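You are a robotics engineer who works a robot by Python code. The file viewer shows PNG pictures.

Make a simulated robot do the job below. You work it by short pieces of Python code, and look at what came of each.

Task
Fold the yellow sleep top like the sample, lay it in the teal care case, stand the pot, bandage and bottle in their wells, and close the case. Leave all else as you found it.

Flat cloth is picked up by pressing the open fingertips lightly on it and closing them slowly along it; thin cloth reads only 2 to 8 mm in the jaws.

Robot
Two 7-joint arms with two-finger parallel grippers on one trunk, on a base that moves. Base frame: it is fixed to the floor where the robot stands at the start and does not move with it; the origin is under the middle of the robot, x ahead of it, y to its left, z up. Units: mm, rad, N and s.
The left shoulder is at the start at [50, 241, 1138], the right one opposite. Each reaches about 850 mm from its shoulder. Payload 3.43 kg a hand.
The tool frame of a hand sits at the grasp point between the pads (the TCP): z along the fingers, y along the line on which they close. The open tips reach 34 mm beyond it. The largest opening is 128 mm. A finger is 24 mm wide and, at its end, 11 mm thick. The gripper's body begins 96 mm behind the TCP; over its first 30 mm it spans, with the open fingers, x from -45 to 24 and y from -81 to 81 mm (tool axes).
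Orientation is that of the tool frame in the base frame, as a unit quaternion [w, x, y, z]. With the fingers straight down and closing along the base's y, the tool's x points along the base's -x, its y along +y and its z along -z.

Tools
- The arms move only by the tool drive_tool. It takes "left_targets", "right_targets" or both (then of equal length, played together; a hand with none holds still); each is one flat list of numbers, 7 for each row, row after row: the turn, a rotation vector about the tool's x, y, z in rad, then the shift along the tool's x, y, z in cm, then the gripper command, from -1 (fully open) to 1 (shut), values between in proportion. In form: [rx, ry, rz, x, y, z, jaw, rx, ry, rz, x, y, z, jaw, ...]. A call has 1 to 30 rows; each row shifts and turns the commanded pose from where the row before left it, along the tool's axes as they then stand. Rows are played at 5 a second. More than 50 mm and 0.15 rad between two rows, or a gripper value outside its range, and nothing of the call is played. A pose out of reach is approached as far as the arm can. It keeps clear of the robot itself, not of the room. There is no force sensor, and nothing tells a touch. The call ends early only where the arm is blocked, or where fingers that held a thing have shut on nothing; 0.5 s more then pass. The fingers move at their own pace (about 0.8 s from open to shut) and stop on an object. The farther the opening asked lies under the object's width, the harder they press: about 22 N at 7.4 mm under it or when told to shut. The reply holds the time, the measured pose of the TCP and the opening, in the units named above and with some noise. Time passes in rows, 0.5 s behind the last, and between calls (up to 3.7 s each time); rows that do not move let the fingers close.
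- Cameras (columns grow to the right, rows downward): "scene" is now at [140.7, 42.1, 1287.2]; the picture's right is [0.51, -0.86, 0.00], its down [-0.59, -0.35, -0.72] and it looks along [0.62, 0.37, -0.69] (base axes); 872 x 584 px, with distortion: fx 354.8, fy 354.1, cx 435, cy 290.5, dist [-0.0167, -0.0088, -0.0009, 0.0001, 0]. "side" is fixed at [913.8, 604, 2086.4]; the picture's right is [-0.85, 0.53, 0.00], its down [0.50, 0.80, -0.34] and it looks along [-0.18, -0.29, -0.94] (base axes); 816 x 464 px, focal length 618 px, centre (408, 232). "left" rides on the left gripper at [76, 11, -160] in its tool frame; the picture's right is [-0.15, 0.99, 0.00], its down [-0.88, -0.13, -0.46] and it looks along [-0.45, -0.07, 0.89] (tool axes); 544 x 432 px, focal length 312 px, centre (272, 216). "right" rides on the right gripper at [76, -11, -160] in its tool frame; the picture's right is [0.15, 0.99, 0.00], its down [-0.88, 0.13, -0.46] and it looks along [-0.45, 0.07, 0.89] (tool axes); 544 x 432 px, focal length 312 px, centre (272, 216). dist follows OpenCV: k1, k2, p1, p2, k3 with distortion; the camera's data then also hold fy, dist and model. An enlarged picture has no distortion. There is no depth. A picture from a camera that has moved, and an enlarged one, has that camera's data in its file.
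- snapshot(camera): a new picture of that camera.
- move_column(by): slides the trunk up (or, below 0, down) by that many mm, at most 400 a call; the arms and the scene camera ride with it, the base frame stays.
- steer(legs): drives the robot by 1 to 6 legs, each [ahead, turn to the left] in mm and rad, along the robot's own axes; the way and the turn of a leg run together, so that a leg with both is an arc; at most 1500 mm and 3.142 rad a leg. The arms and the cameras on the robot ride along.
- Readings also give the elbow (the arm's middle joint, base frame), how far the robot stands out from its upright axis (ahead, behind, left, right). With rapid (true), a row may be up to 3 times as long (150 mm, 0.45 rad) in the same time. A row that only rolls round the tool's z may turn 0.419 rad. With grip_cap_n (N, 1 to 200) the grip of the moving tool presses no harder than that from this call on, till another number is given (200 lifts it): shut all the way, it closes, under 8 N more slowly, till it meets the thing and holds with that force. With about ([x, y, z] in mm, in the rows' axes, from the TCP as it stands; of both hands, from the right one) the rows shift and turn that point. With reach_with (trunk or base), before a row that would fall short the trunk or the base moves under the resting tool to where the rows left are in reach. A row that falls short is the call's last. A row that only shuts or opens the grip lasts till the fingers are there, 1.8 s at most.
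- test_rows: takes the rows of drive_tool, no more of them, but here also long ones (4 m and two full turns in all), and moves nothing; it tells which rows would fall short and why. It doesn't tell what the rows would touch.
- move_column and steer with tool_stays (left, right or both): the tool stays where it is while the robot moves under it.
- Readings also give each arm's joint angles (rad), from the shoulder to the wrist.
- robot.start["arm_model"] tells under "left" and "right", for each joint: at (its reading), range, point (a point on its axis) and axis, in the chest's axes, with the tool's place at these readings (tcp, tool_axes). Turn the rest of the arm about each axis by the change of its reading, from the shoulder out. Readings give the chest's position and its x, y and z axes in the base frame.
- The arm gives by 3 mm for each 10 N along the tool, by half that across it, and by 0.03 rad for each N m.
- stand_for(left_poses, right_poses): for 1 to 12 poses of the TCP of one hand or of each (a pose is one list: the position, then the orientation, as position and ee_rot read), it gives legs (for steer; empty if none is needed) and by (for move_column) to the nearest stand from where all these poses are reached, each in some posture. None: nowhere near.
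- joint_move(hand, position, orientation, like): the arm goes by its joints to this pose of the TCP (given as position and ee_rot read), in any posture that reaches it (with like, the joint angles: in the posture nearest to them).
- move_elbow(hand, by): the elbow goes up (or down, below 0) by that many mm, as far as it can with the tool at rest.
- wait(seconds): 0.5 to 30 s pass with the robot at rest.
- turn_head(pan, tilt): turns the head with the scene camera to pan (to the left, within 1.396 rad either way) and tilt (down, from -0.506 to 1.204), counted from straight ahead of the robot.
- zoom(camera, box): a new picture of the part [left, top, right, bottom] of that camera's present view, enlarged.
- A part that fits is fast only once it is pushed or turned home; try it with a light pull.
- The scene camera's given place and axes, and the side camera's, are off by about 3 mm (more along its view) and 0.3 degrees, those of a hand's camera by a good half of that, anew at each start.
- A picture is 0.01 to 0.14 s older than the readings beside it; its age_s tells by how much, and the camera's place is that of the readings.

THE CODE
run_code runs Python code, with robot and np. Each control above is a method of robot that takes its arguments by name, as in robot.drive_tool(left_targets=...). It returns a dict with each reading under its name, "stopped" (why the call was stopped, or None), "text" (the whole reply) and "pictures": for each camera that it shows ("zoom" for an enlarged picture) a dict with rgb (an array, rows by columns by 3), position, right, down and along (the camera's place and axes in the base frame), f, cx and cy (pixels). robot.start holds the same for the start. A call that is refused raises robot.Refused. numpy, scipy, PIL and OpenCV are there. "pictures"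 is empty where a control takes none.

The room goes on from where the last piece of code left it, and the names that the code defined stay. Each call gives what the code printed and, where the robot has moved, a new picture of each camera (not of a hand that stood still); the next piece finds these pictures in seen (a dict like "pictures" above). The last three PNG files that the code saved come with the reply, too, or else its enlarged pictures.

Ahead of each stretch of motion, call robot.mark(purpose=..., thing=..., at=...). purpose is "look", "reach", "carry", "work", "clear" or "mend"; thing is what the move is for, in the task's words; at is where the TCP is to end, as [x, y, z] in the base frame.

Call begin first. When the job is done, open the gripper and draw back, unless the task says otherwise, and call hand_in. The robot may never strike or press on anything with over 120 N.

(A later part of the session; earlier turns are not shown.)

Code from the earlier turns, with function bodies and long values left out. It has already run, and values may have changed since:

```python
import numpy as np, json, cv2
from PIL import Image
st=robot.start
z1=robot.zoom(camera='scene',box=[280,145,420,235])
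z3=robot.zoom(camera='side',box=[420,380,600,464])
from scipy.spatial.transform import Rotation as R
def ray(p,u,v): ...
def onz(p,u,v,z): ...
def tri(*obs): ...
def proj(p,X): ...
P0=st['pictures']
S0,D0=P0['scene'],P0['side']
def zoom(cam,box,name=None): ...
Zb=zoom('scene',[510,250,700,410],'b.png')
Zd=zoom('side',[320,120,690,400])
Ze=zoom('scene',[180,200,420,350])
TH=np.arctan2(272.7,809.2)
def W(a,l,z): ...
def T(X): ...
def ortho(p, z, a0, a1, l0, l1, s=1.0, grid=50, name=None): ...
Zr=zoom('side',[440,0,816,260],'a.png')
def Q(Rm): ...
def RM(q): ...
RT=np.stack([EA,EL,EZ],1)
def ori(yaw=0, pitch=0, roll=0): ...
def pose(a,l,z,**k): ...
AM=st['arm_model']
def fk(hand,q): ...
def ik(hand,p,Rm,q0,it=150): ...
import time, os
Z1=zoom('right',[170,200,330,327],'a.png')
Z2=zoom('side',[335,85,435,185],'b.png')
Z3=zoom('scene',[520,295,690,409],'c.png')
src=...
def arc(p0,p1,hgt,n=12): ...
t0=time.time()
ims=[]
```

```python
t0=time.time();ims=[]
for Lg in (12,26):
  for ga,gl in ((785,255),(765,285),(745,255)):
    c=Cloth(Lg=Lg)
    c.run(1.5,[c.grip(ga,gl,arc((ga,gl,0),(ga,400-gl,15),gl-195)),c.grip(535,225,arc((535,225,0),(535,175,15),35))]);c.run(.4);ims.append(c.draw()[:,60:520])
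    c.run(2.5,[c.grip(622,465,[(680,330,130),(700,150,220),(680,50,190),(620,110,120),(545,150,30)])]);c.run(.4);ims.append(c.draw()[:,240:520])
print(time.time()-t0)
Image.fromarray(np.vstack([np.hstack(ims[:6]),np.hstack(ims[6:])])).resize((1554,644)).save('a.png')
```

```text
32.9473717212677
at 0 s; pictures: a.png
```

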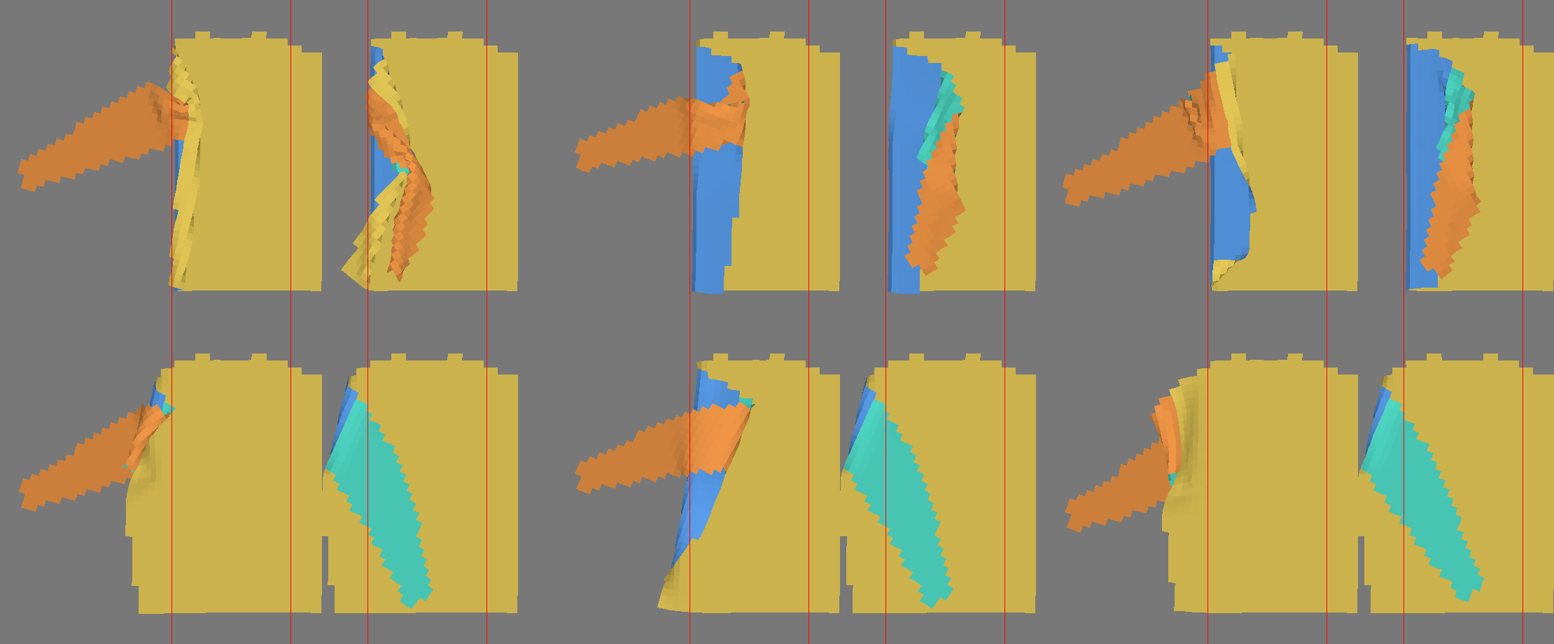

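```python
print('casters',onz(Zr,680,293,30),onz(Zr,770,418,30),'wheels',onz(Zr,375,352,100),onz(Zr,262,200,100))
def chest_of(a,l,hd=0,dz=0): return W(a,l,1137.7+dz),RT@R.from_euler('z',hd,degrees=True).as_matrix()
rng=np.random.default_rng(0)
def reach(hand,ch,p,Rm,q0=None,tries=6):
    c,Rc=ch;best=None
    for t in range(tries):
        qq=np.array(AM[hand]['at'] if q0 is None else q0)
        if t: rg=np.array(AM[hand]['range']);qq=rng.uniform(rg[:,0],rg[:,1])*0.7+0.3*qq
        q,e,er=ik(hand,Rc.T@(p-c),Rc.T@Rm,qq)
        if best is None or e+er*200<best[1]+best[2]*200: best=(q,e,er)
        if e<1 and er<.01: break
    pts=fk(hand,best[0])[2]
    return 'try%d err %.0f %.2f'%(t,best[1],best[2]),np.round(best[0],2).tolist(),T(c+Rc@pts[3]),round(float(np.linalg.norm(pts[5]-pts[1])))
ch=chest_of(240,100)
for h,p,o in [('left',(762,295,841),{}),('left',(762,120,860),{}),('right',(545,225,841),{}),('right',(545,165,860),dict(roll=40)),('right',(545,165,860),dict(roll=-40)),('right',(762,-75,841),{}),('left',(545,-5,841),{}),('left',(855,165,841),dict(yaw=-90,pitch=10)),('left',(525,165,870),dict(yaw=-90,pitch=10)),('right',(855,55,841),dict(yaw=90,pitch=10)),('right',(525,55,870),dict(yaw=90,pitch=10))]:
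    print(h,p,o,*reach(h,ch,W(*p),ori(**o)))
print(ori(roll=40)@[0,0,1]@RT, ori(yaw=-90,pitch=10)@[0,0,1]@RT,ori(yaw=-90,pitch=10)@[1,0,0]@RT)
r=robot.test_rows(left_targets=[0,0,0.5,10,0,0,-1]);print(r['text'])
```

```text
casters [-651.8  396.4   30. ] [-616.9  696.6   30. ] wheels [ -5.5 185.7 100. ] [ -11.9 -209.2  100. ]
left (762, 295, 841) {} try1 err 0 0.00 [2.01, 0.36, -2.52, 1.48, 2.18, -0.92, 0.7] [ 562.6  440.4 1248.9] 478
left (762, 120, 860) {} try5 err 0 0.00 [1.22, 0.1, -1.13, 1.22, -2.05, 1.8, -2.16] [ 583.9  355.2 1037.9] 523
right (545, 225, 841) {} try0 err 0 0.00 [1.61, -0.19, -1.8, 1.62, -1.54, 1.34, -1.35] [ 590.8  -64.1 1146.1] 450
right (545, 165, 860) {'roll': 40} try0 err 0 0.00 [1.36, 0.55, -1.72, 2.2, -1.97, 0.78, -1.42] [ 558.5 -284.9 1076.5] 313
right (545, 165, 860) {'roll': -40} try5 err 15 0.09 [1.49, -0.37, -1.78, 1.33, -1.5, 1.98, -1.41] [ 570.5  -10.4 1111.5] 504
right (762, -75, 841) {} try0 err 0 0.00 [1.57, 0.57, -1.77, 1.46, -1.55, 1.38, -2.25] [ 561.7 -291.8 1134.5] 480
left (545, -5, 841) {} try3 err 0 0.00 [1.04, -0.13, -1.33, 1.69, 1.06, -1.9, 1.67] [555.8 282.1 987.9] 434
left (855, 165, 841) {'yaw': -90, 'pitch': 10} try3 err 0 0.00 [1.5, 0.12, -1.7, 0.73, 1.77, -1.33, -0.99] [ 599.3  359.  1114.1] 584
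left (525, 165, 870) {'yaw': -90, 'pitch': 10} try1 err 0 0.00 [0.8, 0.45, -0.98, 2.35, 1.15, -1.97, -0.01] [502.8 461.9 946.2] 273
right (855, 55, 841) {'yaw': 90, 'pitch': 10} try1 err 0 0.00 [1.74, -0.08, -2.54, 0.67, -0.46, 1.11, 1.97] [ 596.4 -103.7 1172.2] 589
right (525, 55, 870) {'yaw': 90, 'pitch': 10} try0 err 0 0.00 [1.58, 0.53, -1.71, 2.31, -1.7, 1.29, -2.93] [ 567.  -281.7 1136.1] 284
[ 0.   0.6 -0.8] [ 0.  -0.2 -1. ] [-0.   1.  -0.2]
every row is in reach
at 0 s; pictures: scene, side
```

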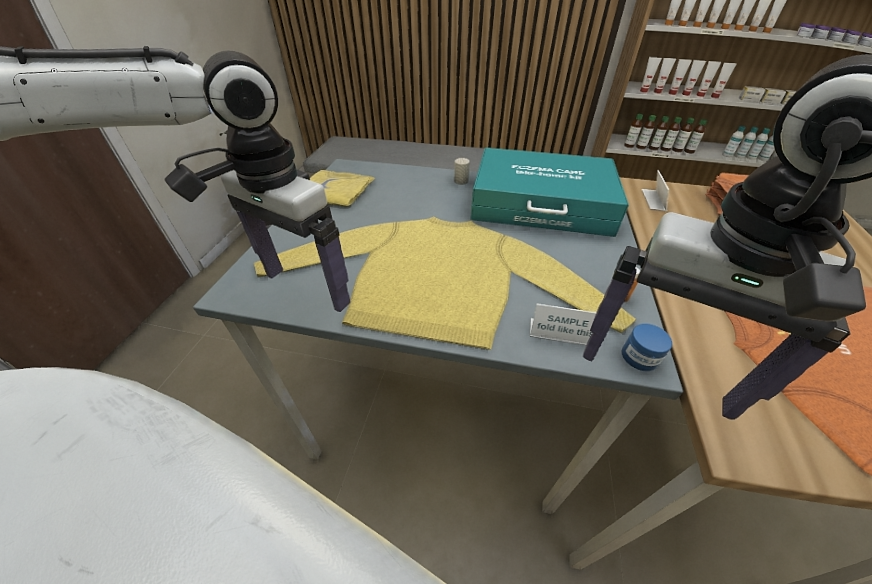

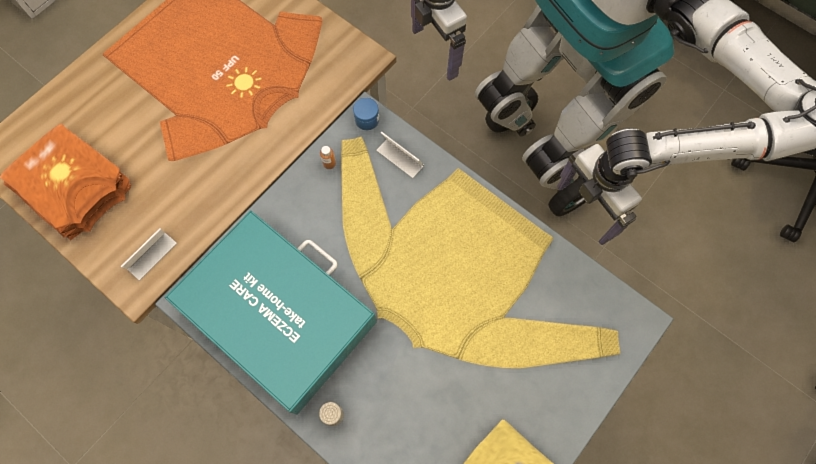

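```python
g=W(240,100,0);ang=float(np.arctan2(g[1],g[0]));dist=float(np.hypot(g[0],g[1]))
robot.mark(purpose='reach',thing='yellow sleep top',at=[float(v) for v in W(612,505,952)])
r=robot.steer(legs=[[0,ang],[dist,0],[0,float(TH-ang)]]);print(r['text'])
r=robot.turn_head(pan=0.0,tilt=0.85);print(r['text'])
print(T([*r['robot x, y, heading'][:2],0]),T(r['left_position']),T(r['right_position']))
```

```text
time: 5.2
left_position: [420.0, 676.9, 952.7]
left_ee_rot: [0.0, -0.162, 0.987, 0.001]
left_opening: 128.0
left_joint angles: [-0.337, 1.89, 0.321, 1.995, 1.833, -1.419, 0.51]
left_elbow: [124.0, 712.0, 1229.0]
right_position: [629.2, 261.9, 986.9]
right_ee_rot: [0.0, -0.162, 0.987, -0.001]
right_opening: 128.0
right_joint angles: [1.827, 0.377, -1.62, 1.674, -1.328, 1.593, -1.85]
right_elbow: [624.0, -38.0, 1212.0]
trunk travel left (down, up): [-309.0, 92.0]
robot x, y, heading: [200.6, 175.5, 0.327]
stands out: [480.0, 280.0, 600.0, 390.0]
chest position: [197.7, 173.7, 1137.7]
chest axes: [[0.9476, 0.3193, -0.0001], [-0.3193, 0.9476, 0.0002], [0.0001, -0.0002, 1.0]]
head pan, tilt: [0.538, 0.764]
time: 6.6
left_position: [420.1, 676.9, 952.6]
left_ee_rot: [0.0, -0.162, 0.987, 0.0]
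left_opening: 128.0
left_joint angles: [-0.337, 1.89, 0.321, 1.995, 1.833, -1.419, 0.51]
left_elbow: [124.0, 712.0, 1229.0]
right_position: [629.1, 261.9, 987.1]
right_ee_rot: [0.0, -0.162, 0.987, -0.001]
right_opening: 128.0
right_joint angles: [1.827, 0.377, -1.62, 1.674, -1.328, 1.593, -1.85]
right_elbow: [624.0, -38.0, 1212.0]
trunk travel left (down, up): [-309.0, 92.0]
robot x, y, heading: [200.6, 175.5, 0.327]
stands out: [480.0, 280.0, 600.0, 390.0]
chest position: [197.6, 173.8, 1137.7]
chest axes: [[0.9478, 0.319, 0.0], [-0.319, 0.9478, 0.0], [0.0, 0.0, 1.0]]
head pan, tilt: [0.0, 0.85]
[246.1 102.2   0. ] [614.3 507.3 952.6] [679.8  47.3 987.1]
at 7 s; pictures: scene, right, left, side
```

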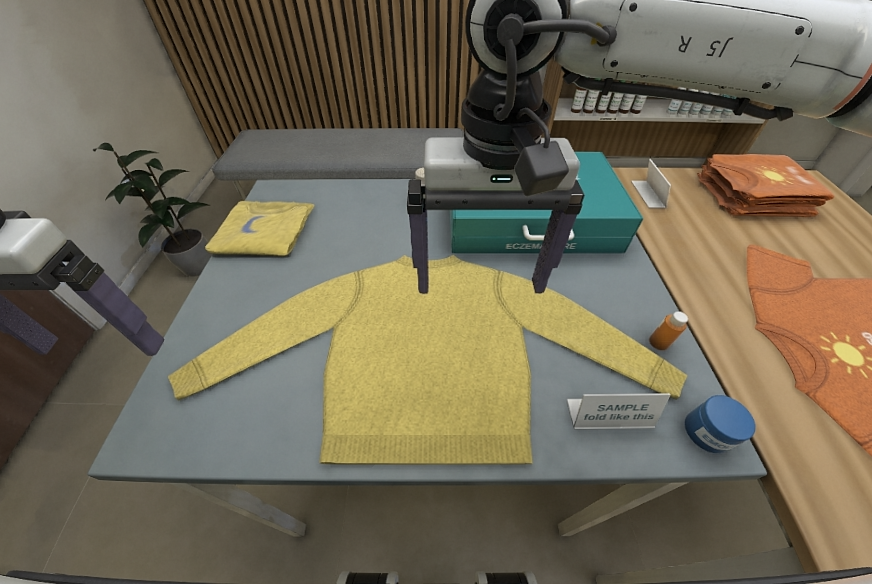

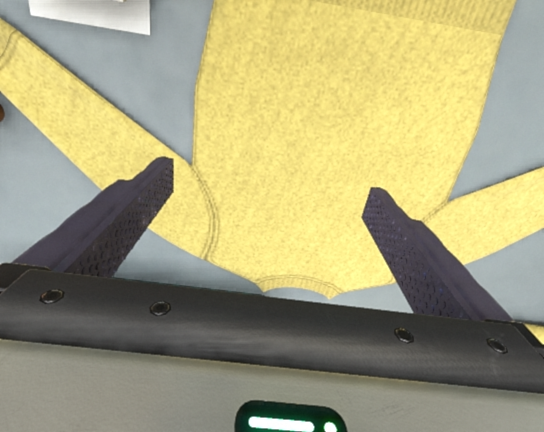

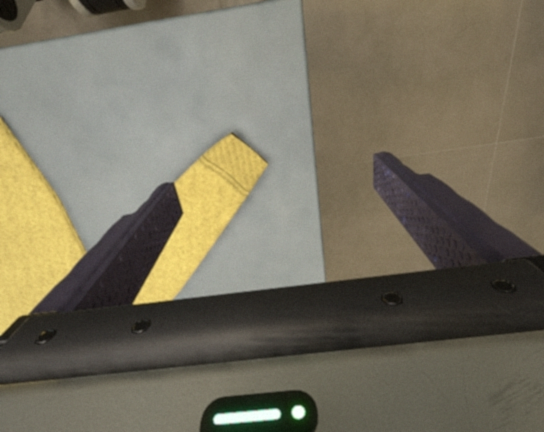

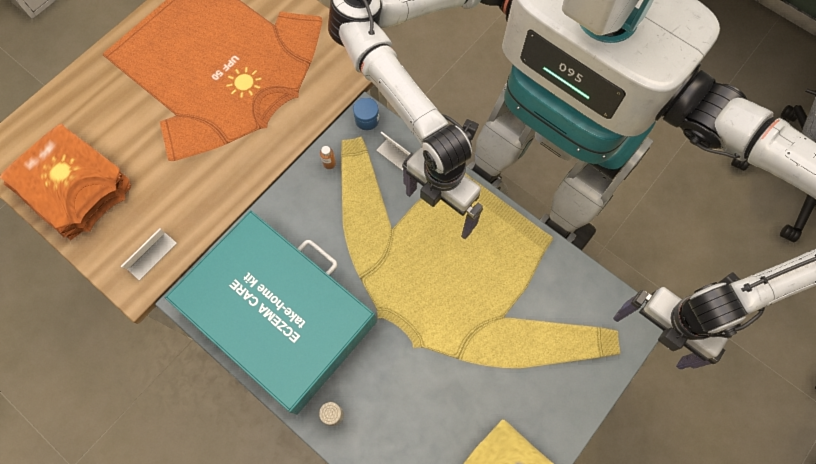

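```python
P1={k:v for k,v in seen.items()}
S1=P1['scene']
Zs=zoom('scene',[190,180,335,277],'a.png')
ortho(Zs,822,850,1120,320,600,3,name='b.png')
ims=[ortho(P1[k],811,480,920,-100,520,1.0) for k in ('scene','right','left')]+[ortho(Zd,811,480,920,-100,520,1.0)]
Image.fromarray(np.vstack([np.hstack(ims[:2]),np.hstack(ims[2:])])).save('c.png')
```

```text
at 7 s; pictures: a.png, b.png, c.png
```

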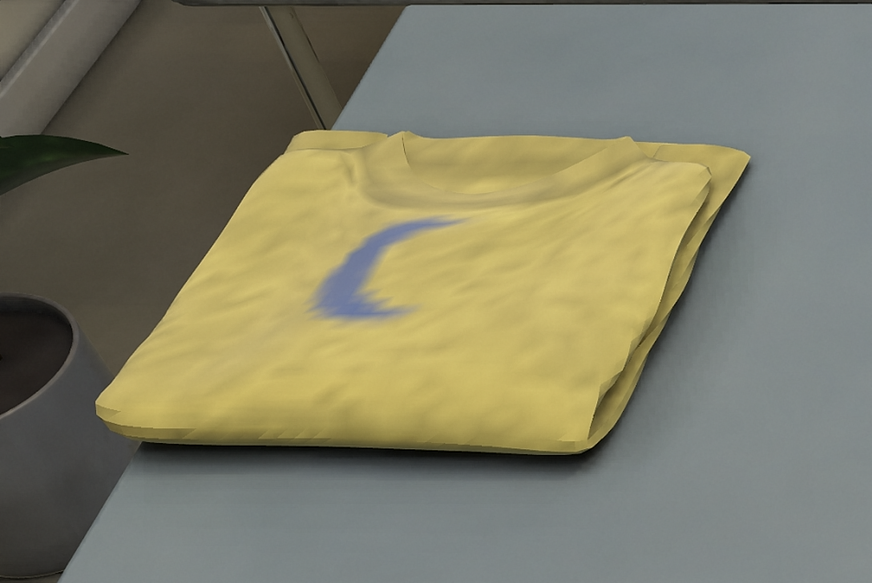

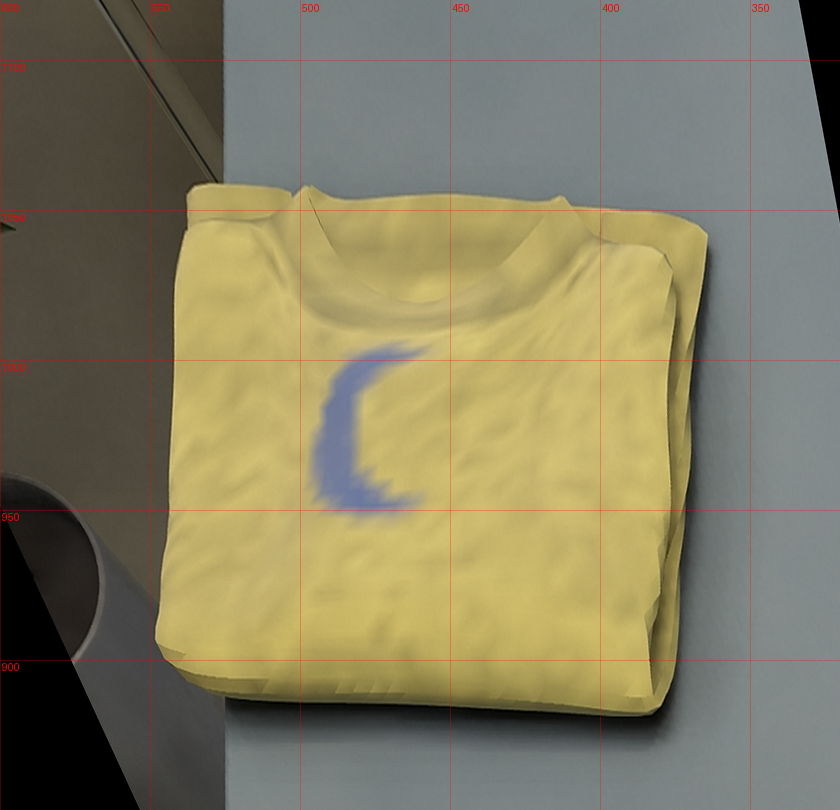

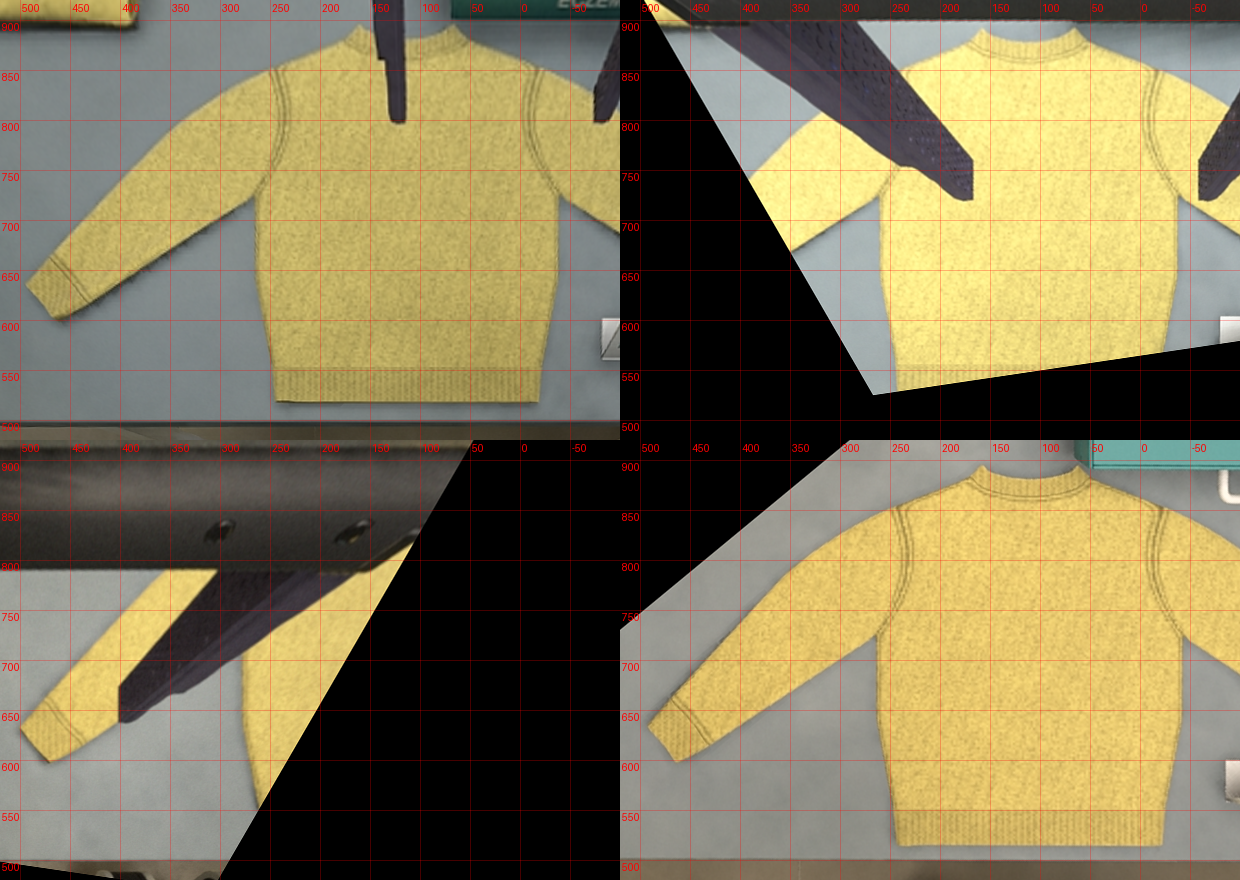

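```python
z1p=z1['pictures']['zoom'];z3p=z3['pictures']['zoom']
for n,*o in [('collarL',(Zs,403,131),(z1p,333,176)),('collarR',(Zs,629,136),(z1p,505,197)),('far R',(Zs,750,157),(z1p,591,221)),('far L',(Zs,299,133),(z1p,254,169)),('nearR',(Zs,588,450),(z1p,424,391),(z3p,376,263)),('moon tip',(Zs,468,219),(z1p,362,229)),('moon tip2',(Zs,415,310),(z1p,320,279))]:
    X,e=tri(*o);print(n,T(X),e)
ZL=zoom('left',[140,110,420,332],'a.png')
ZR=zoom('right',[130,110,410,332],'b.png')
ZF=zoom('scene',[390,200,590,334],'c.png')
```

```text
collarL [1068.6  504.3  814.6] [0.1, 0.1]
collarR [1067.4  417.5  813.3] [0.7, 0.7]
far R [1056.1  370.1  811.6] [0.0, 0.0]
far L [1066.9  543.8  814.9] [0.6, 0.6]
nearR [891.4 385.3 814.2] [0.1, 0.2, 0.1]
moon tip [995.4 453.5 828.2] [1.5, 1.5]
moon tip2 [940.6 450.4 832.3] [0.4, 0.4]
at 7 s; pictures: a.png, b.png, c.png
```

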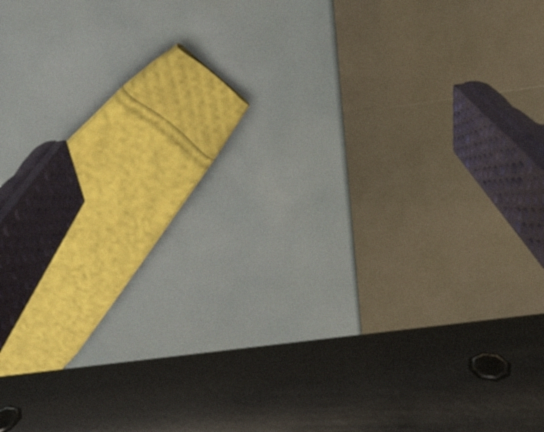

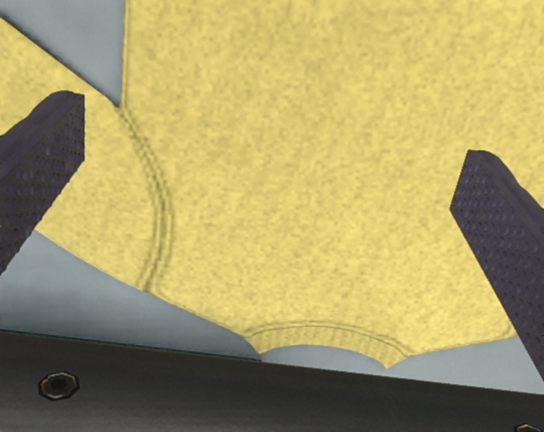

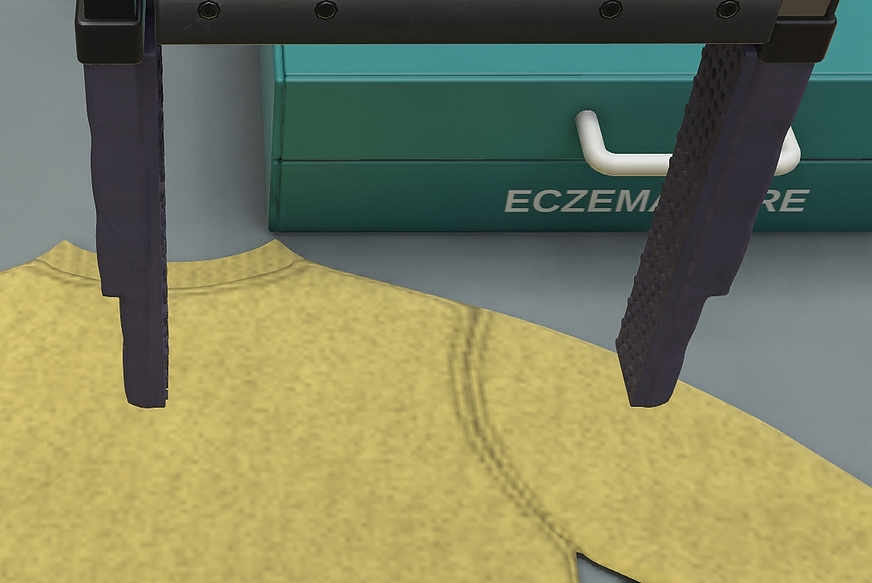

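```python
from scipy.optimize import least_squares
rd1=r
def toolpose(rd,h): return np.array(rd[h+'_position'],float),RM(rd[h+'_ee_rot'])
for h,Z in (('left',ZL),('right',ZR)):
    p,Rm=toolpose(rd1,h)
    print(h,proj(Z,[p+Rm@np.array([x,y,34.]) for y in (-64,64) for x in (11,-11)]))
p,Rm=toolpose(rd1,'right');print(proj(ZF,[p+Rm@np.array([x,y,34.]) for y in (-64,64) for x in (11,-11)]))
ZG=zoom('side',[390,170,510,250],'a.png');print(proj(ZG,[p+Rm@np.array([x,y,34.]) for y in (-75,-64,64,75) for x in (11,-11)]))
ZH=zoom('side',[580,280,720,380],'b.png');p,Rm=toolpose(rd1,'left');print(proj(ZH,[p+Rm@np.array([x,y,34.]) for y in (-75,-64,64,75) for x in (11,-11)]))
ZI=zoom('scene',[10,290,230,437],'c.png');print(proj(ZI,[p+Rm@np.array([x,y,34.]) for y in (-75,-64,64,75) for x in (11,-11)]))
```

```text
left [[ 65.1 143.9]
 [ 83.  201.1]
 [445.7  90.5]
 [445.9 152.6]]
right [[ 88.5  89.8]
 [ 88.  152. ]
 [468.8 143.9]
 [450.8 201.1]]
[[618.6 417.8]
 [604.7 359.7]
 [160.4 418.8]
 [161.4 360.8]]
[[195.7 110.3]
 [155.  155.7]
 [220.4 129. ]
 [179.8 174.6]
 [515.2 352.3]
 [475.  400. ]
 [541.2 372. ]
 [501.  419.8]]
[[269.8 150.2]
 [240.5 190.8]
 [292.3 166.9]
 [263.1 207.7]
 [561.1 366.6]
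 [532.5 409.3]
 [584.8 384.2]
 [556.3 427.1]]
[[592.1 256. ]
 [626.4 199. ]
 [558.5 256. ]
 [594.  199. ]
 [167.2 256.5]
 [216.  199.4]
 [133.5 256.5]
 [183.5 199.5]]
at 7 s; pictures: a.png, b.png, c.png
```

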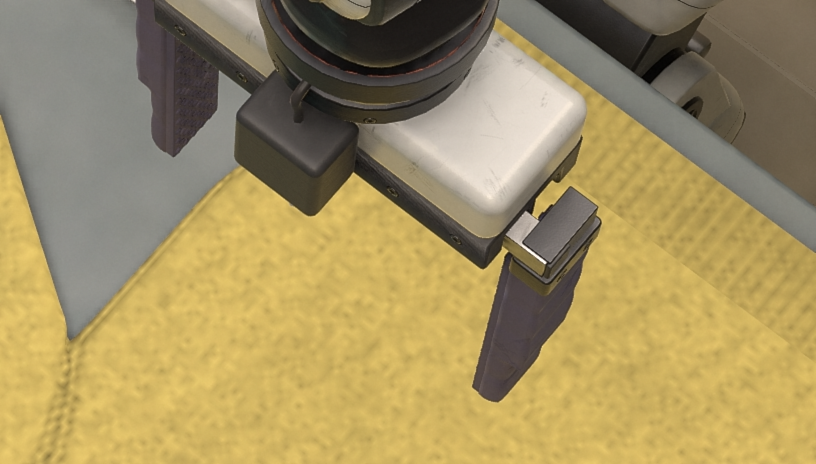

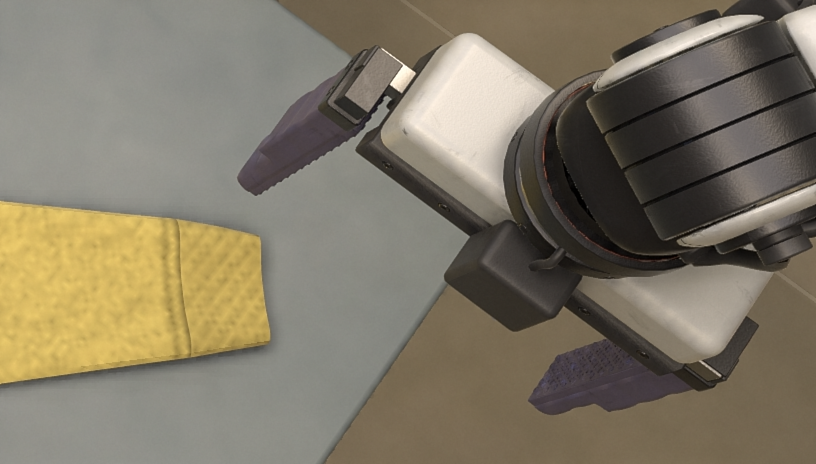

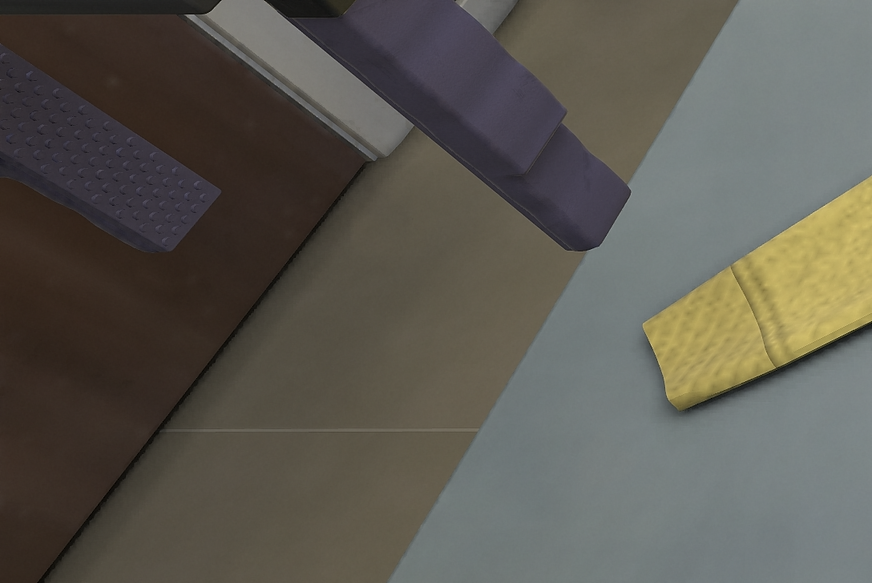

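```python
CORR={k:np.zeros(6) for k in ('scene','side','left','right')}
def fix(p,cam,c=None):
    c=CORR[cam] if c is None else c
    B=np.stack([p['right'],p['down'],p['along']],1);B2=B@R.from_rotvec(c[3:]).as_matrix()
    q=dict(p);q['position']=np.array(p['position'])+B@c[:3];q['right'],q['down'],q['along']=B2.T;return q
views={'ZL':(ZL,'left'),'ZR':(ZR,'right'),'ZF':(ZF,'scene'),'ZG':(ZG,'side'),'ZH':(ZH,'side'),'ZI':(ZI,'scene'),'Ze':(Ze,'scene'),'Zb':(Zb,'scene'),'Zd':(Zd,'side'),'Z1':(Z1,'right'),'Z2':(Z2,'side'),'Z3':(Z3,'scene'),'L0':(P0['left'],'left'),'R0':(P0['right'],'right'),'R1':(P1['right'],'right'),'L1':(P1['left'],'left'),'S1':(S1,'scene'),'S0':(S0,'scene')}
views['ZS1']=(zoom('scene',[300,270,600,470]),'scene')
views['ZD2']=(zoom('side',[390,240,560,340]),'side')
FT=[('ZL','left',1,-64,66,141),('ZL','left',-1,-64,84,201),('ZL','left',1,64,454,85),('ZL','left',-1,64,454,151),
('ZR','right',1,-64,84,96),('ZR','right',-1,-64,84,160),('ZR','right',1,64,469,151),('ZR','right',-1,64,450,208),
('ZF','right',1,-64,631,406),('ZF','right',-1,-64,616,345),('ZF','right',1,64,166,406),('ZG','right',-1,-64,174,157),('ZG','right',-1,64,473,386),
('ZH','left',-1,-64,257,195),('ZH','left',-1,64,529,400),('ZI','left',1,64,171,251),('ZI','left',-1,64,222,191)]
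PT={'cuffLn':[('ZL',178,44),('ZH',262,237),('ZI',680,410),('Ze',287,298),('L0',505,155)],'cuffLf':[('ZL',249,104),('ZH',271,343),('ZI',643,324),('Ze',273,247),('L0',542,173)],
'armpitR':[('ZR',121,107),('ZF',577,552),('ZG',71,340),('Zb',92,77)],'collarR':[('ZR',260,354),('ZF',276,239)],'collarL':[('ZR',388,368),('ZF',66,240),('Zd',256,377)],
'signTR':[('Z1',436,341),('Z2',389,221),('S1',669,393.5)],'signTL':[('Z2',567,352),('Z3',85,45),('S1',582.5,393.5)],'signBL':[('Z2',537,430),('Z3',53,117),('R1',150,35),('S1',568,399)],
'hemL':[('Ze',592,463),('Zd',486,196),('L0',275,180),('S1',321,461.5)],'hemR':[('Z2',747,387),('R0',426.5,208),('S1',531.5,462.5)],'tabL':[('Ze',52,407),('Zd',686,329),('S1',89,473.5)]}
# texture matches
def og(v):
    im=np.array(ortho(views[v][0],811,480,920,-100,520,1.0,grid=0)).astype(np.float32);g=im.mean(2)
    m=((im[...,0]-im[...,2])>45).astype(np.uint8);return cv2.GaussianBlur(g,(0,0),1.2)-cv2.GaussianBlur(g,(0,0),6),cv2.erode(m,np.ones((9,9)))
G={v:og(v) for v in ('ZS1','R1','ZR','Zd','ZD2','S0','L0','R0','L1')}
TX={}
for a in range(570,850,40):
  for l in range(0,260,40):
    y,x=920-a,520-l
    if not G['ZS1'][1][y-20:y+20,x-20:x+20].all(): continue
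    t=G['ZS1'][0][y-20:y+20,x-20:x+20];o=[('ZS1',*proj(views['ZS1'][0],W(a,l,811))[0])]
    for v in G:
        if v=='ZS1' or not G[v][1][y-20:y+20,x-20:x+20].all(): continue
        c=cv2.matchTemplate(G[v][0][y-36:y+36,x-36:x+36],t,cv2.TM_CCOEFF_NORMED);iy,ix=np.unravel_index(c.argmax(),c.shape)
        if c.max()>0.55 and 0<iy<32 and 0<ix<32:
            sy=.5*(c[iy-1,ix]-c[iy+1,ix])/(c[iy-1,ix]-2*c[iy,ix]+c[iy+1,ix]);sx=.5*(c[iy,ix-1]-c[iy,ix+1])/(c[iy,ix-1]-2*c[iy,ix]+c[iy,ix+1])
            o.append((v,*proj(views[v][0],W(a-(iy+sy-16),l-(ix+sx-16),811))[0]))
    if len(o)>2: TX['t%d_%d'%(a,l)]=o
from collections import Counter
print(Counter(v for o in TX.values() for v,_,_ in o))
ALL={**PT,**TX};names=list(ALL)
X0=np.array([tri(*[(views[v][0],u,w) for v,u,w in ALL[n]])[0] for n in names])
cams=list(CORR);sig=np.array([[3,3,5,.005,.005,.005]]*2+[[1.8,1.8,3,.003,.003,.003]]*2)
def res(x):
    C=dict(zip(cams,x[:24].reshape(4,6)*sig));hw=11.3+x[24]*.5;X=x[25:].reshape(-1,3)
    V={v:fix(p,c,C[c]) for v,(p,c) in views.items()};out=[x[:25]]
    def e(v,P,u,w,s):
        p=V[v];d=np.linalg.norm(P-p['position']);return (proj(p,P)[0]-(u,w))*d/p['f']/s
    for v,h,sx,y,u,w in FT:
        p,Rm=toolpose(rd1,h);out.append(e(v,p+Rm@np.array([sx*hw,y,34.]),u,w,0.4 if v in('ZL','ZR') else .8))
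    for n,P in zip(names,X):
        for v,u,w in ALL[n]: out.append(e(v,P,u,w,1.2 if n in PT else 1.0))
    return np.concatenate(out)
sol=least_squares(res,np.r_[np.zeros(25),X0.ravel()],loss='soft_l1',max_nfev=25)
for k,c in zip(cams,sol.x[:24].reshape(4,6)*sig): CORR[k]=c;print(k,c[:3],np.degrees(c[3:]).round(2).tolist())
X=sol.x[25:].reshape(-1,3)
for n,P in zip(names,X):
    if n in PT: print(n,T(P))
print('cloth z',[round(P[2],1) for n,P in zip(names,X) if n in TX],'rms',np.sqrt((sol.fun**2).mean()))
```

```text
Counter({'ZS1': 44, 'Zd': 43, 'S0': 43, 'R1': 32, 'ZD2': 19, 'ZR': 17, 'L0': 4, 'R0': 3, 'L1': 1})
scene [-1.8  1.4  1.3] [-0.35, -0.01, 0.18]
side [ 0.8 -0.2  2.7] [-0.31, 0.04, -0.1]
left [-1.8  0.7  3.2] [0.06, 0.09, -0.02]
right [ 0.  -2.   0.5] [0.1, 0.21, 0.14]
cuffLn [599.4 468.3 801.1]
cuffLf [635.4 498.9 803.6]
armpitR [725.1 -39.7 800. ]
collarR [894.   67.4 804.1]
collarL [896.4 162.8 801.2]
signTR [ 581.2 -191.4  857.8]
signTL [581.7 -81.8 857.6]
signBL [601.  -82.6 799.6]
hemL [518.5 247.7 801.6]
hemR [517.  -18.1 798.7]
tabL [500.  545.4 796.6]
cloth z [np.float64(802.0), np.float64(801.8), np.float64(802.0), np.float64(801.9), np.float64(801.9), np.float64(802.0), np.float64(801.9), np.float64(801.7), np.float64(801.9), np.float64(801.9), np.float64(801.8), np.float64(801.9), np.float64(802.0), np.float64(802.0), np.float64(802.0), np.float64(801.9), np.float64(801.9), np.float64(802.1), np.float64(801.9), np.float64(802.1), np.float64(802.0), np.float64(801.9), np.float64(802.1), np.float64(801.5), np.float64(801.9), np.float64(802.0), np.float64(801.8), np.float64(801.9), np.float64(802.0), np.float64(802.1), np.float64(802.0), np.float64(801.8), np.float64(802.0), np.float64(801.8), np.float64(801.9), np.float64(802.0), np.float64(802.0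), np.float64(802.2), np.float64(802.1), np.float64(801.8), np.float64(801.9), np.float64(801.7), np.float64(801.9), np.float64(802.1)] rms 0.40203975033083017
at 7 s; pictures: 032_zoom.png, 033_zoom.png
```

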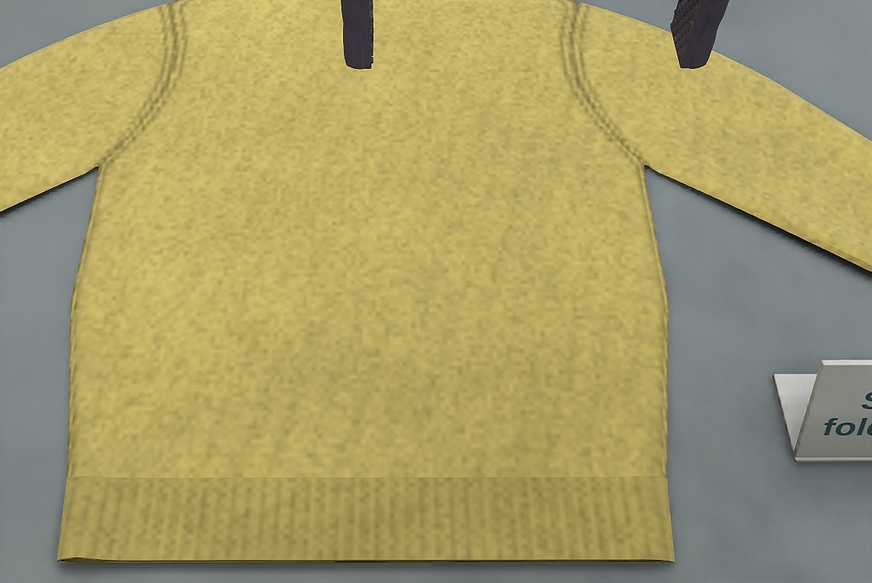

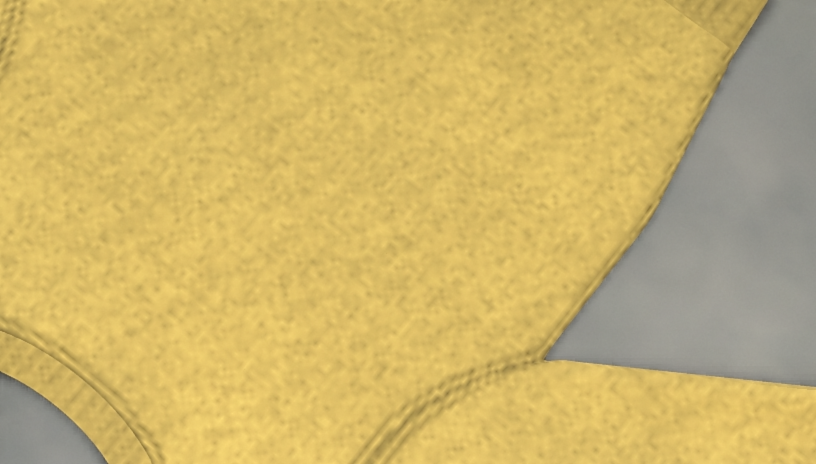

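```python
from scipy.interpolate import PchipInterpolator
from scipy.spatial.transform import Slerp
_zoom=zoom
def zoom(cam,box,name=None): return fix(_zoom(cam,box,name),cam)
def snap(cam): return fix(robot.snapshot(camera=cam)['pictures'][cam],cam)
def pic(cam): return fix(seen[cam],cam)
for n,*o in [('collarL',(Zs,403,131),(z1p,333,176)),('collarR',(Zs,629,136),(z1p,505,197)),('far R',(Zs,750,157),(z1p,591,221)),('far L',(Zs,299,133),(z1p,254,169)),('nearR',(Zs,588,450),(z1p,424,391)),('moon tip2',(Zs,415,310),(z1p,320,279))]:
    X,e=tri(*[(fix(p,'scene'),u,v) for p,u,v in o]);print(n,T(X),e)
ortho(fix(Zd,'side'),802,480,930,-320,560,1.5,name='a.png')
CMD={}
def sync(rd,hands=('left','right')):
    for h in hands:
        p,Rm=toolpose(rd,h);CMD[h]=[p,Rm,CMD[h][2] if h in CMD else 128.]
sync(rd1);LAST=[rd1]
def wp(a,l,z,o=None,w=None): return (W(a,l,z),o,w)
def sample(h,wps,n=None,v=40.,vr=0.12,ease=True):
    P=[CMD[h][0]];Rs=[CMD[h][1]];J=[CMD[h][2]]
    for p,o,w in wps:
        P.append(p);Rs.append(Rs[-1] if o is None else o);J.append(J[-1] if w is None else w)
    P=np.array(P);Rr=R.from_matrix(np.array(Rs))
    seg=np.array([max(np.linalg.norm(P[i+1]-P[i])/v,(Rr[i].inv()*Rr[i+1]).magnitude()/vr,1e-3) for i in range(len(P)-1)])
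    s=np.r_[0,np.cumsum(seg)]
    need=int(np.ceil(s[-1]*(1.25 if ease else 1)))
    if n is None: return max(1,need)
    t=np.arange(1,n+1)/n
    if ease: t=0.55*t+0.45*(t*t*(3-2*t))
    t=np.clip(t*s[-1],0,s[-1])
    return list(zip(PchipInterpolator(s,P)(t),Slerp(s,Rr)(t).as_matrix(),np.interp(t,s,J)))
def rows_of(h,poses):
    p,Rm,_=CMD[h];out=[]
    for p2,R2,w in poses:
        out+=[*R.from_matrix(Rm.T@R2).as_rotvec(),*(Rm.T@(p2-p)/10),float(np.clip(1-w/64.,-1,1))];p,Rm=p2,R2
    return [float(x) for x in out]
def show(rd):
    LAST[0]=rd
    if rd['stopped']: print('STOPPED',rd['stopped'])
    for h in ('left','right'):
        p,Rm=toolpose(rd,h)
        print(h,T(p),'err',T(p-CMD[h][0]),'rot %.3f'%R.from_matrix(CMD[h][1].T@Rm).magnitude(),'open',rd[h+'_opening'],'q',np.round(rd[h+'_joint angles'],2).tolist(),'elb',T(rd[h+'_elbow']))
    print('t',rd['time'],'chest',T(rd['chest position']))
def play(poses,test=False,**kw):
    n=max(len(v) for v in poses.values())
    poses={h:list(v)+[v[-1]]*(n-len(v)) for h,v in poses.items()}
    if test:
        k=max(1,int(np.ceil(n/30)));pp={h:v[::-1][::k][::-1] for h,v in poses.items()}
        print('TEST',n,robot.test_rows(**{h+'_targets':rows_of(h,v) for h,v in pp.items()})['text']);return
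    for i in range(0,n,30):
        rd=robot.drive_tool(**{h+'_targets':rows_of(h,v[i:i+30]) for h,v in poses.items()},**kw)
        for h,v in poses.items(): CMD[h]=list(v[i:i+30][-1])
        if rd['stopped']: print(rd['text']);break
    show(rd);return rd
def plan(n=None,v=40.,vr=0.12,ease=True,**hs):
    n=n or max(sample(h,w,None,v,vr,ease) for h,w in hs.items())
    return {h:sample(h,w,n,v,vr,ease) for h,w in hs.items()}
def chain(*segs):
    save={h:list(c) for h,c in CMD.items()};out={h:[] for h in set(k for s in segs for k in s if k in CMD)}
    for s in segs:
        pl=plan(**s);n=len(next(iter(pl.values())))
        for h in out:
            out[h]+=pl[h] if h in pl else [tuple(CMD[h])]*n
            CMD[h]=list(out[h][-1])
    CMD.update(save);return out
def mark(purpose,thing,a,l,z): robot.mark(purpose=purpose,thing=thing,at=[float(v) for v in W(a,l,z)])
O0=ori()
pl=chain(dict(left=[wp(750,325,900,O0,44),wp(766,302,845)],right=[wp(560,205,900,O0,32),wp(548,226,845)]),
 dict(left=[wp(766,302,835)],right=[wp(548,226,835)]),
 dict(left=[wp(766,270,895),wp(766,200,915),wp(766,125,855)],right=[wp(548,215,858),wp(548,190,866,ori(roll=20)),wp(548,155,843,ori(roll=45))]))
play(pl,test=True)
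```

```text
collarL [1080.   513.1  800.1] [0.5, 0.5]
collarR [1078.7  424.8  798.6] [1.2, 1.2]
far R [1066.7  376.4  797. ] [0.3, 0.3]
far L [1078.2  553.1  800.6] [0.0, 0.0]
nearR [898.1 391.7 801.6] [0.4, 0.4]
moon tip2 [947.8 457.3 820.1] [1.0, 1.0]
TEST 20 left hand would fall short: row 9, 10, 11, 15, 16, 17, 18, 19, 20 (row 9: joint 1, 2 at its end (1 is at the shoulder); short by 23.0 mm and 0.0 rad; another posture of the arm reaches the last pose; with reach_with the robot looks for a place from which the rows are in reach)
at 7 s; pictures: scene, side, a.png
```

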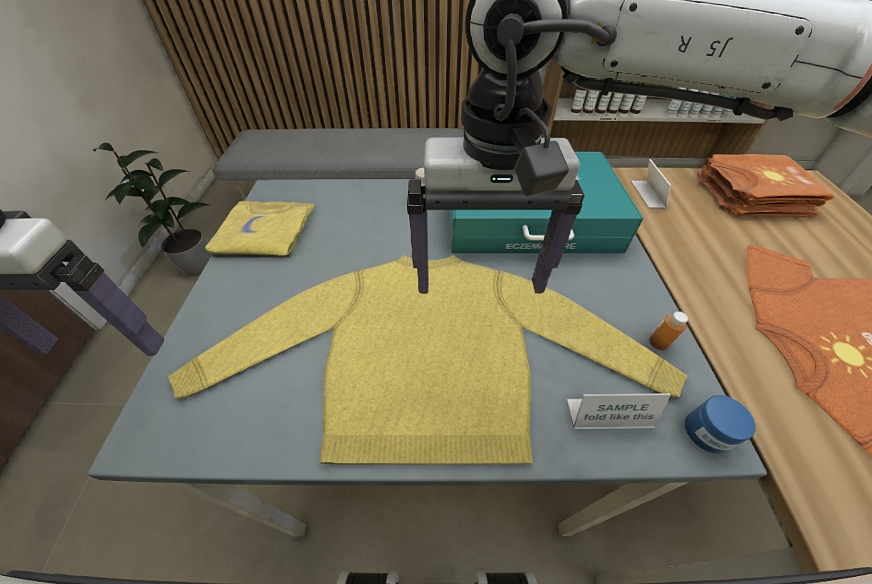

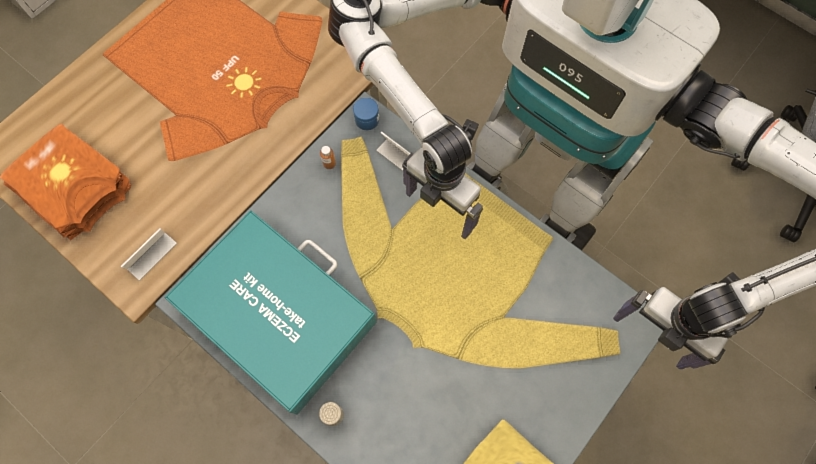

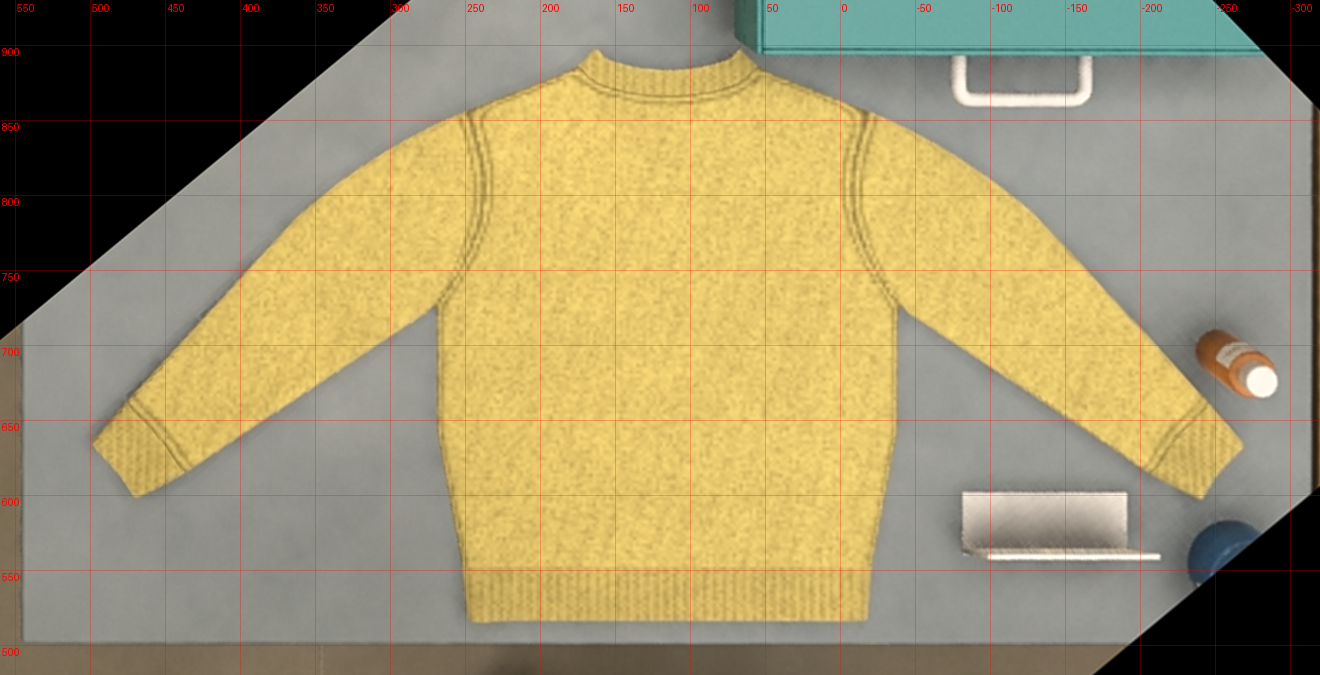

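```python
def chest_now():
    rd=LAST[0];return np.array(rd['chest position'],float),np.array(rd['chest axes'],float).T
ch=chest_now()
qa=np.array(LAST[0]['left_joint angles'])
for q0 in ([1.5,0.6,-1.6,1.5,1.6,-1.4,0.9],[1.2,0.6,-1.3,1.5,1.5,-1.6,0.9]):
    out=reach('left',ch,W(752,325,925),O0,q0,1);print(out);qb=np.array(out[1])
    for t in np.linspace(0,1,7):
        x,Rx,pts,_=fk('left',qa+(qb-qa)*t);print('  ',T(ch[0]+ch[1]@x),(RT.T@ch[1]@Rx[:,2]).round(2).tolist(),T(ch[0]+ch[1]@pts[3]))
```

```text
('try0 err 0 0.00', [1.64, 0.73, -1.6, 1.57, 1.62, -1.59, 0.84], array([ 536.5,  534.8, 1154.4]), 460)
   [614.5 507.2 953. ] [0.0, 0.0, -1.0] [ 345.1  635.1 1228.9]
   [609.  535.4 930. ] [0.03, -0.13, -0.99] [ 313.3  650.3 1176.5]
   [620.3 517.  896. ] [0.04, -0.27, -0.96] [ 319.6  651.6 1118. ]
   [648.6 464.2 872.6] [0.0, -0.37, -0.93] [ 361.3  639.2 1074.7]
   [683.1 399.2 870.1] [-0.05, -0.37, -0.93] [ 424.7  614.1 1063.4]
   [716.4 346.5 887.3] [-0.07, -0.24, -0.97] [ 490.   578.3 1091.2]
   [751.9 325.  924.2] [0.0, 0.0, -1.0] [ 536.8  534.4 1154.1]
('try0 err 0 0.00', [1.42, 0.71, -1.27, 1.57, 1.45, -1.77, 0.83], array([ 538.9,  529.7, 1105.2]), 460)
   [614.5 507.2 953. ] [0.0, 0.0, -1.0] [ 345.1  635.1 1228.9]
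   [609.6 541.2 933.8] [0.03, -0.1, -0.99] [ 314.7  650.3 1175.8]
   [618.4 533.2 902. ] [0.03, -0.21, -0.98] [ 318.7  651.6 1116.3]
   [644.7 491.1 876.8] [0.0, -0.29, -0.96] [ 355.6  639.  1068.3]
   [680.8 430.8 871.7] [-0.04, -0.3, -0.95] [ 415.4  613.4 1046.7]
   [717.8 370.8 889.2] [-0.06, -0.2, -0.98] [ 482.2  576.4 1059.7]
   [752.7 326.3 927.9] [0.0, 0.0, -1.0] [ 538.7  530.2 1106.4]
at 7 s; pictures: none, as the robot has not moved
```

```python
mark('reach','yellow sleep top, left sleeve and hem',766,303,836)
rd=robot.joint_move(hand='left',position=[float(v) for v in W(752,325,935)],orientation=Q(O0),like=[1.64,0.73,-1.6,1.57,1.62,-1.59,0.84])
CMD['left']=[W(752,325,935),O0,128.];show(rd)
pl=chain(dict(left=[wp(762,308,895,O0,60),wp(766,303,852,O0,44)],right=[wp(570,200,905,O0,45),wp(546,227,852,O0,30)]),
 dict(left=[wp(766,302,835)],right=[wp(548,226,835)]),
 dict(left=[wp(766,270,895),wp(766,200,915),wp(766,125,855)],right=[wp(548,215,858),wp(548,190,866,ori(roll=20)),wp(548,155,843,ori(roll=45))]))
play(pl,test=True)
```

```text
left [752.2 325.  935.5] err [0.2 0.  0.5] rot 0.003 open 128.0 q [1.64, 0.73, -1.55, 1.56, 1.62, -1.64, 0.83] elb [ 536.8  534.6 1151. ]
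right [679.8  47.3 987.5] err [0.  0.  0.4] rot 0.000 open 128.0 q [1.84, 0.38, -1.62, 1.67, -1.32, 1.6, -1.85] elb [ 578.2 -235.  1211. ]
t 10.9 chest [ 242.7  101.6 1134.3]
TEST 19 every row is in reach
at 11 s; pictures: scene, left, side
```

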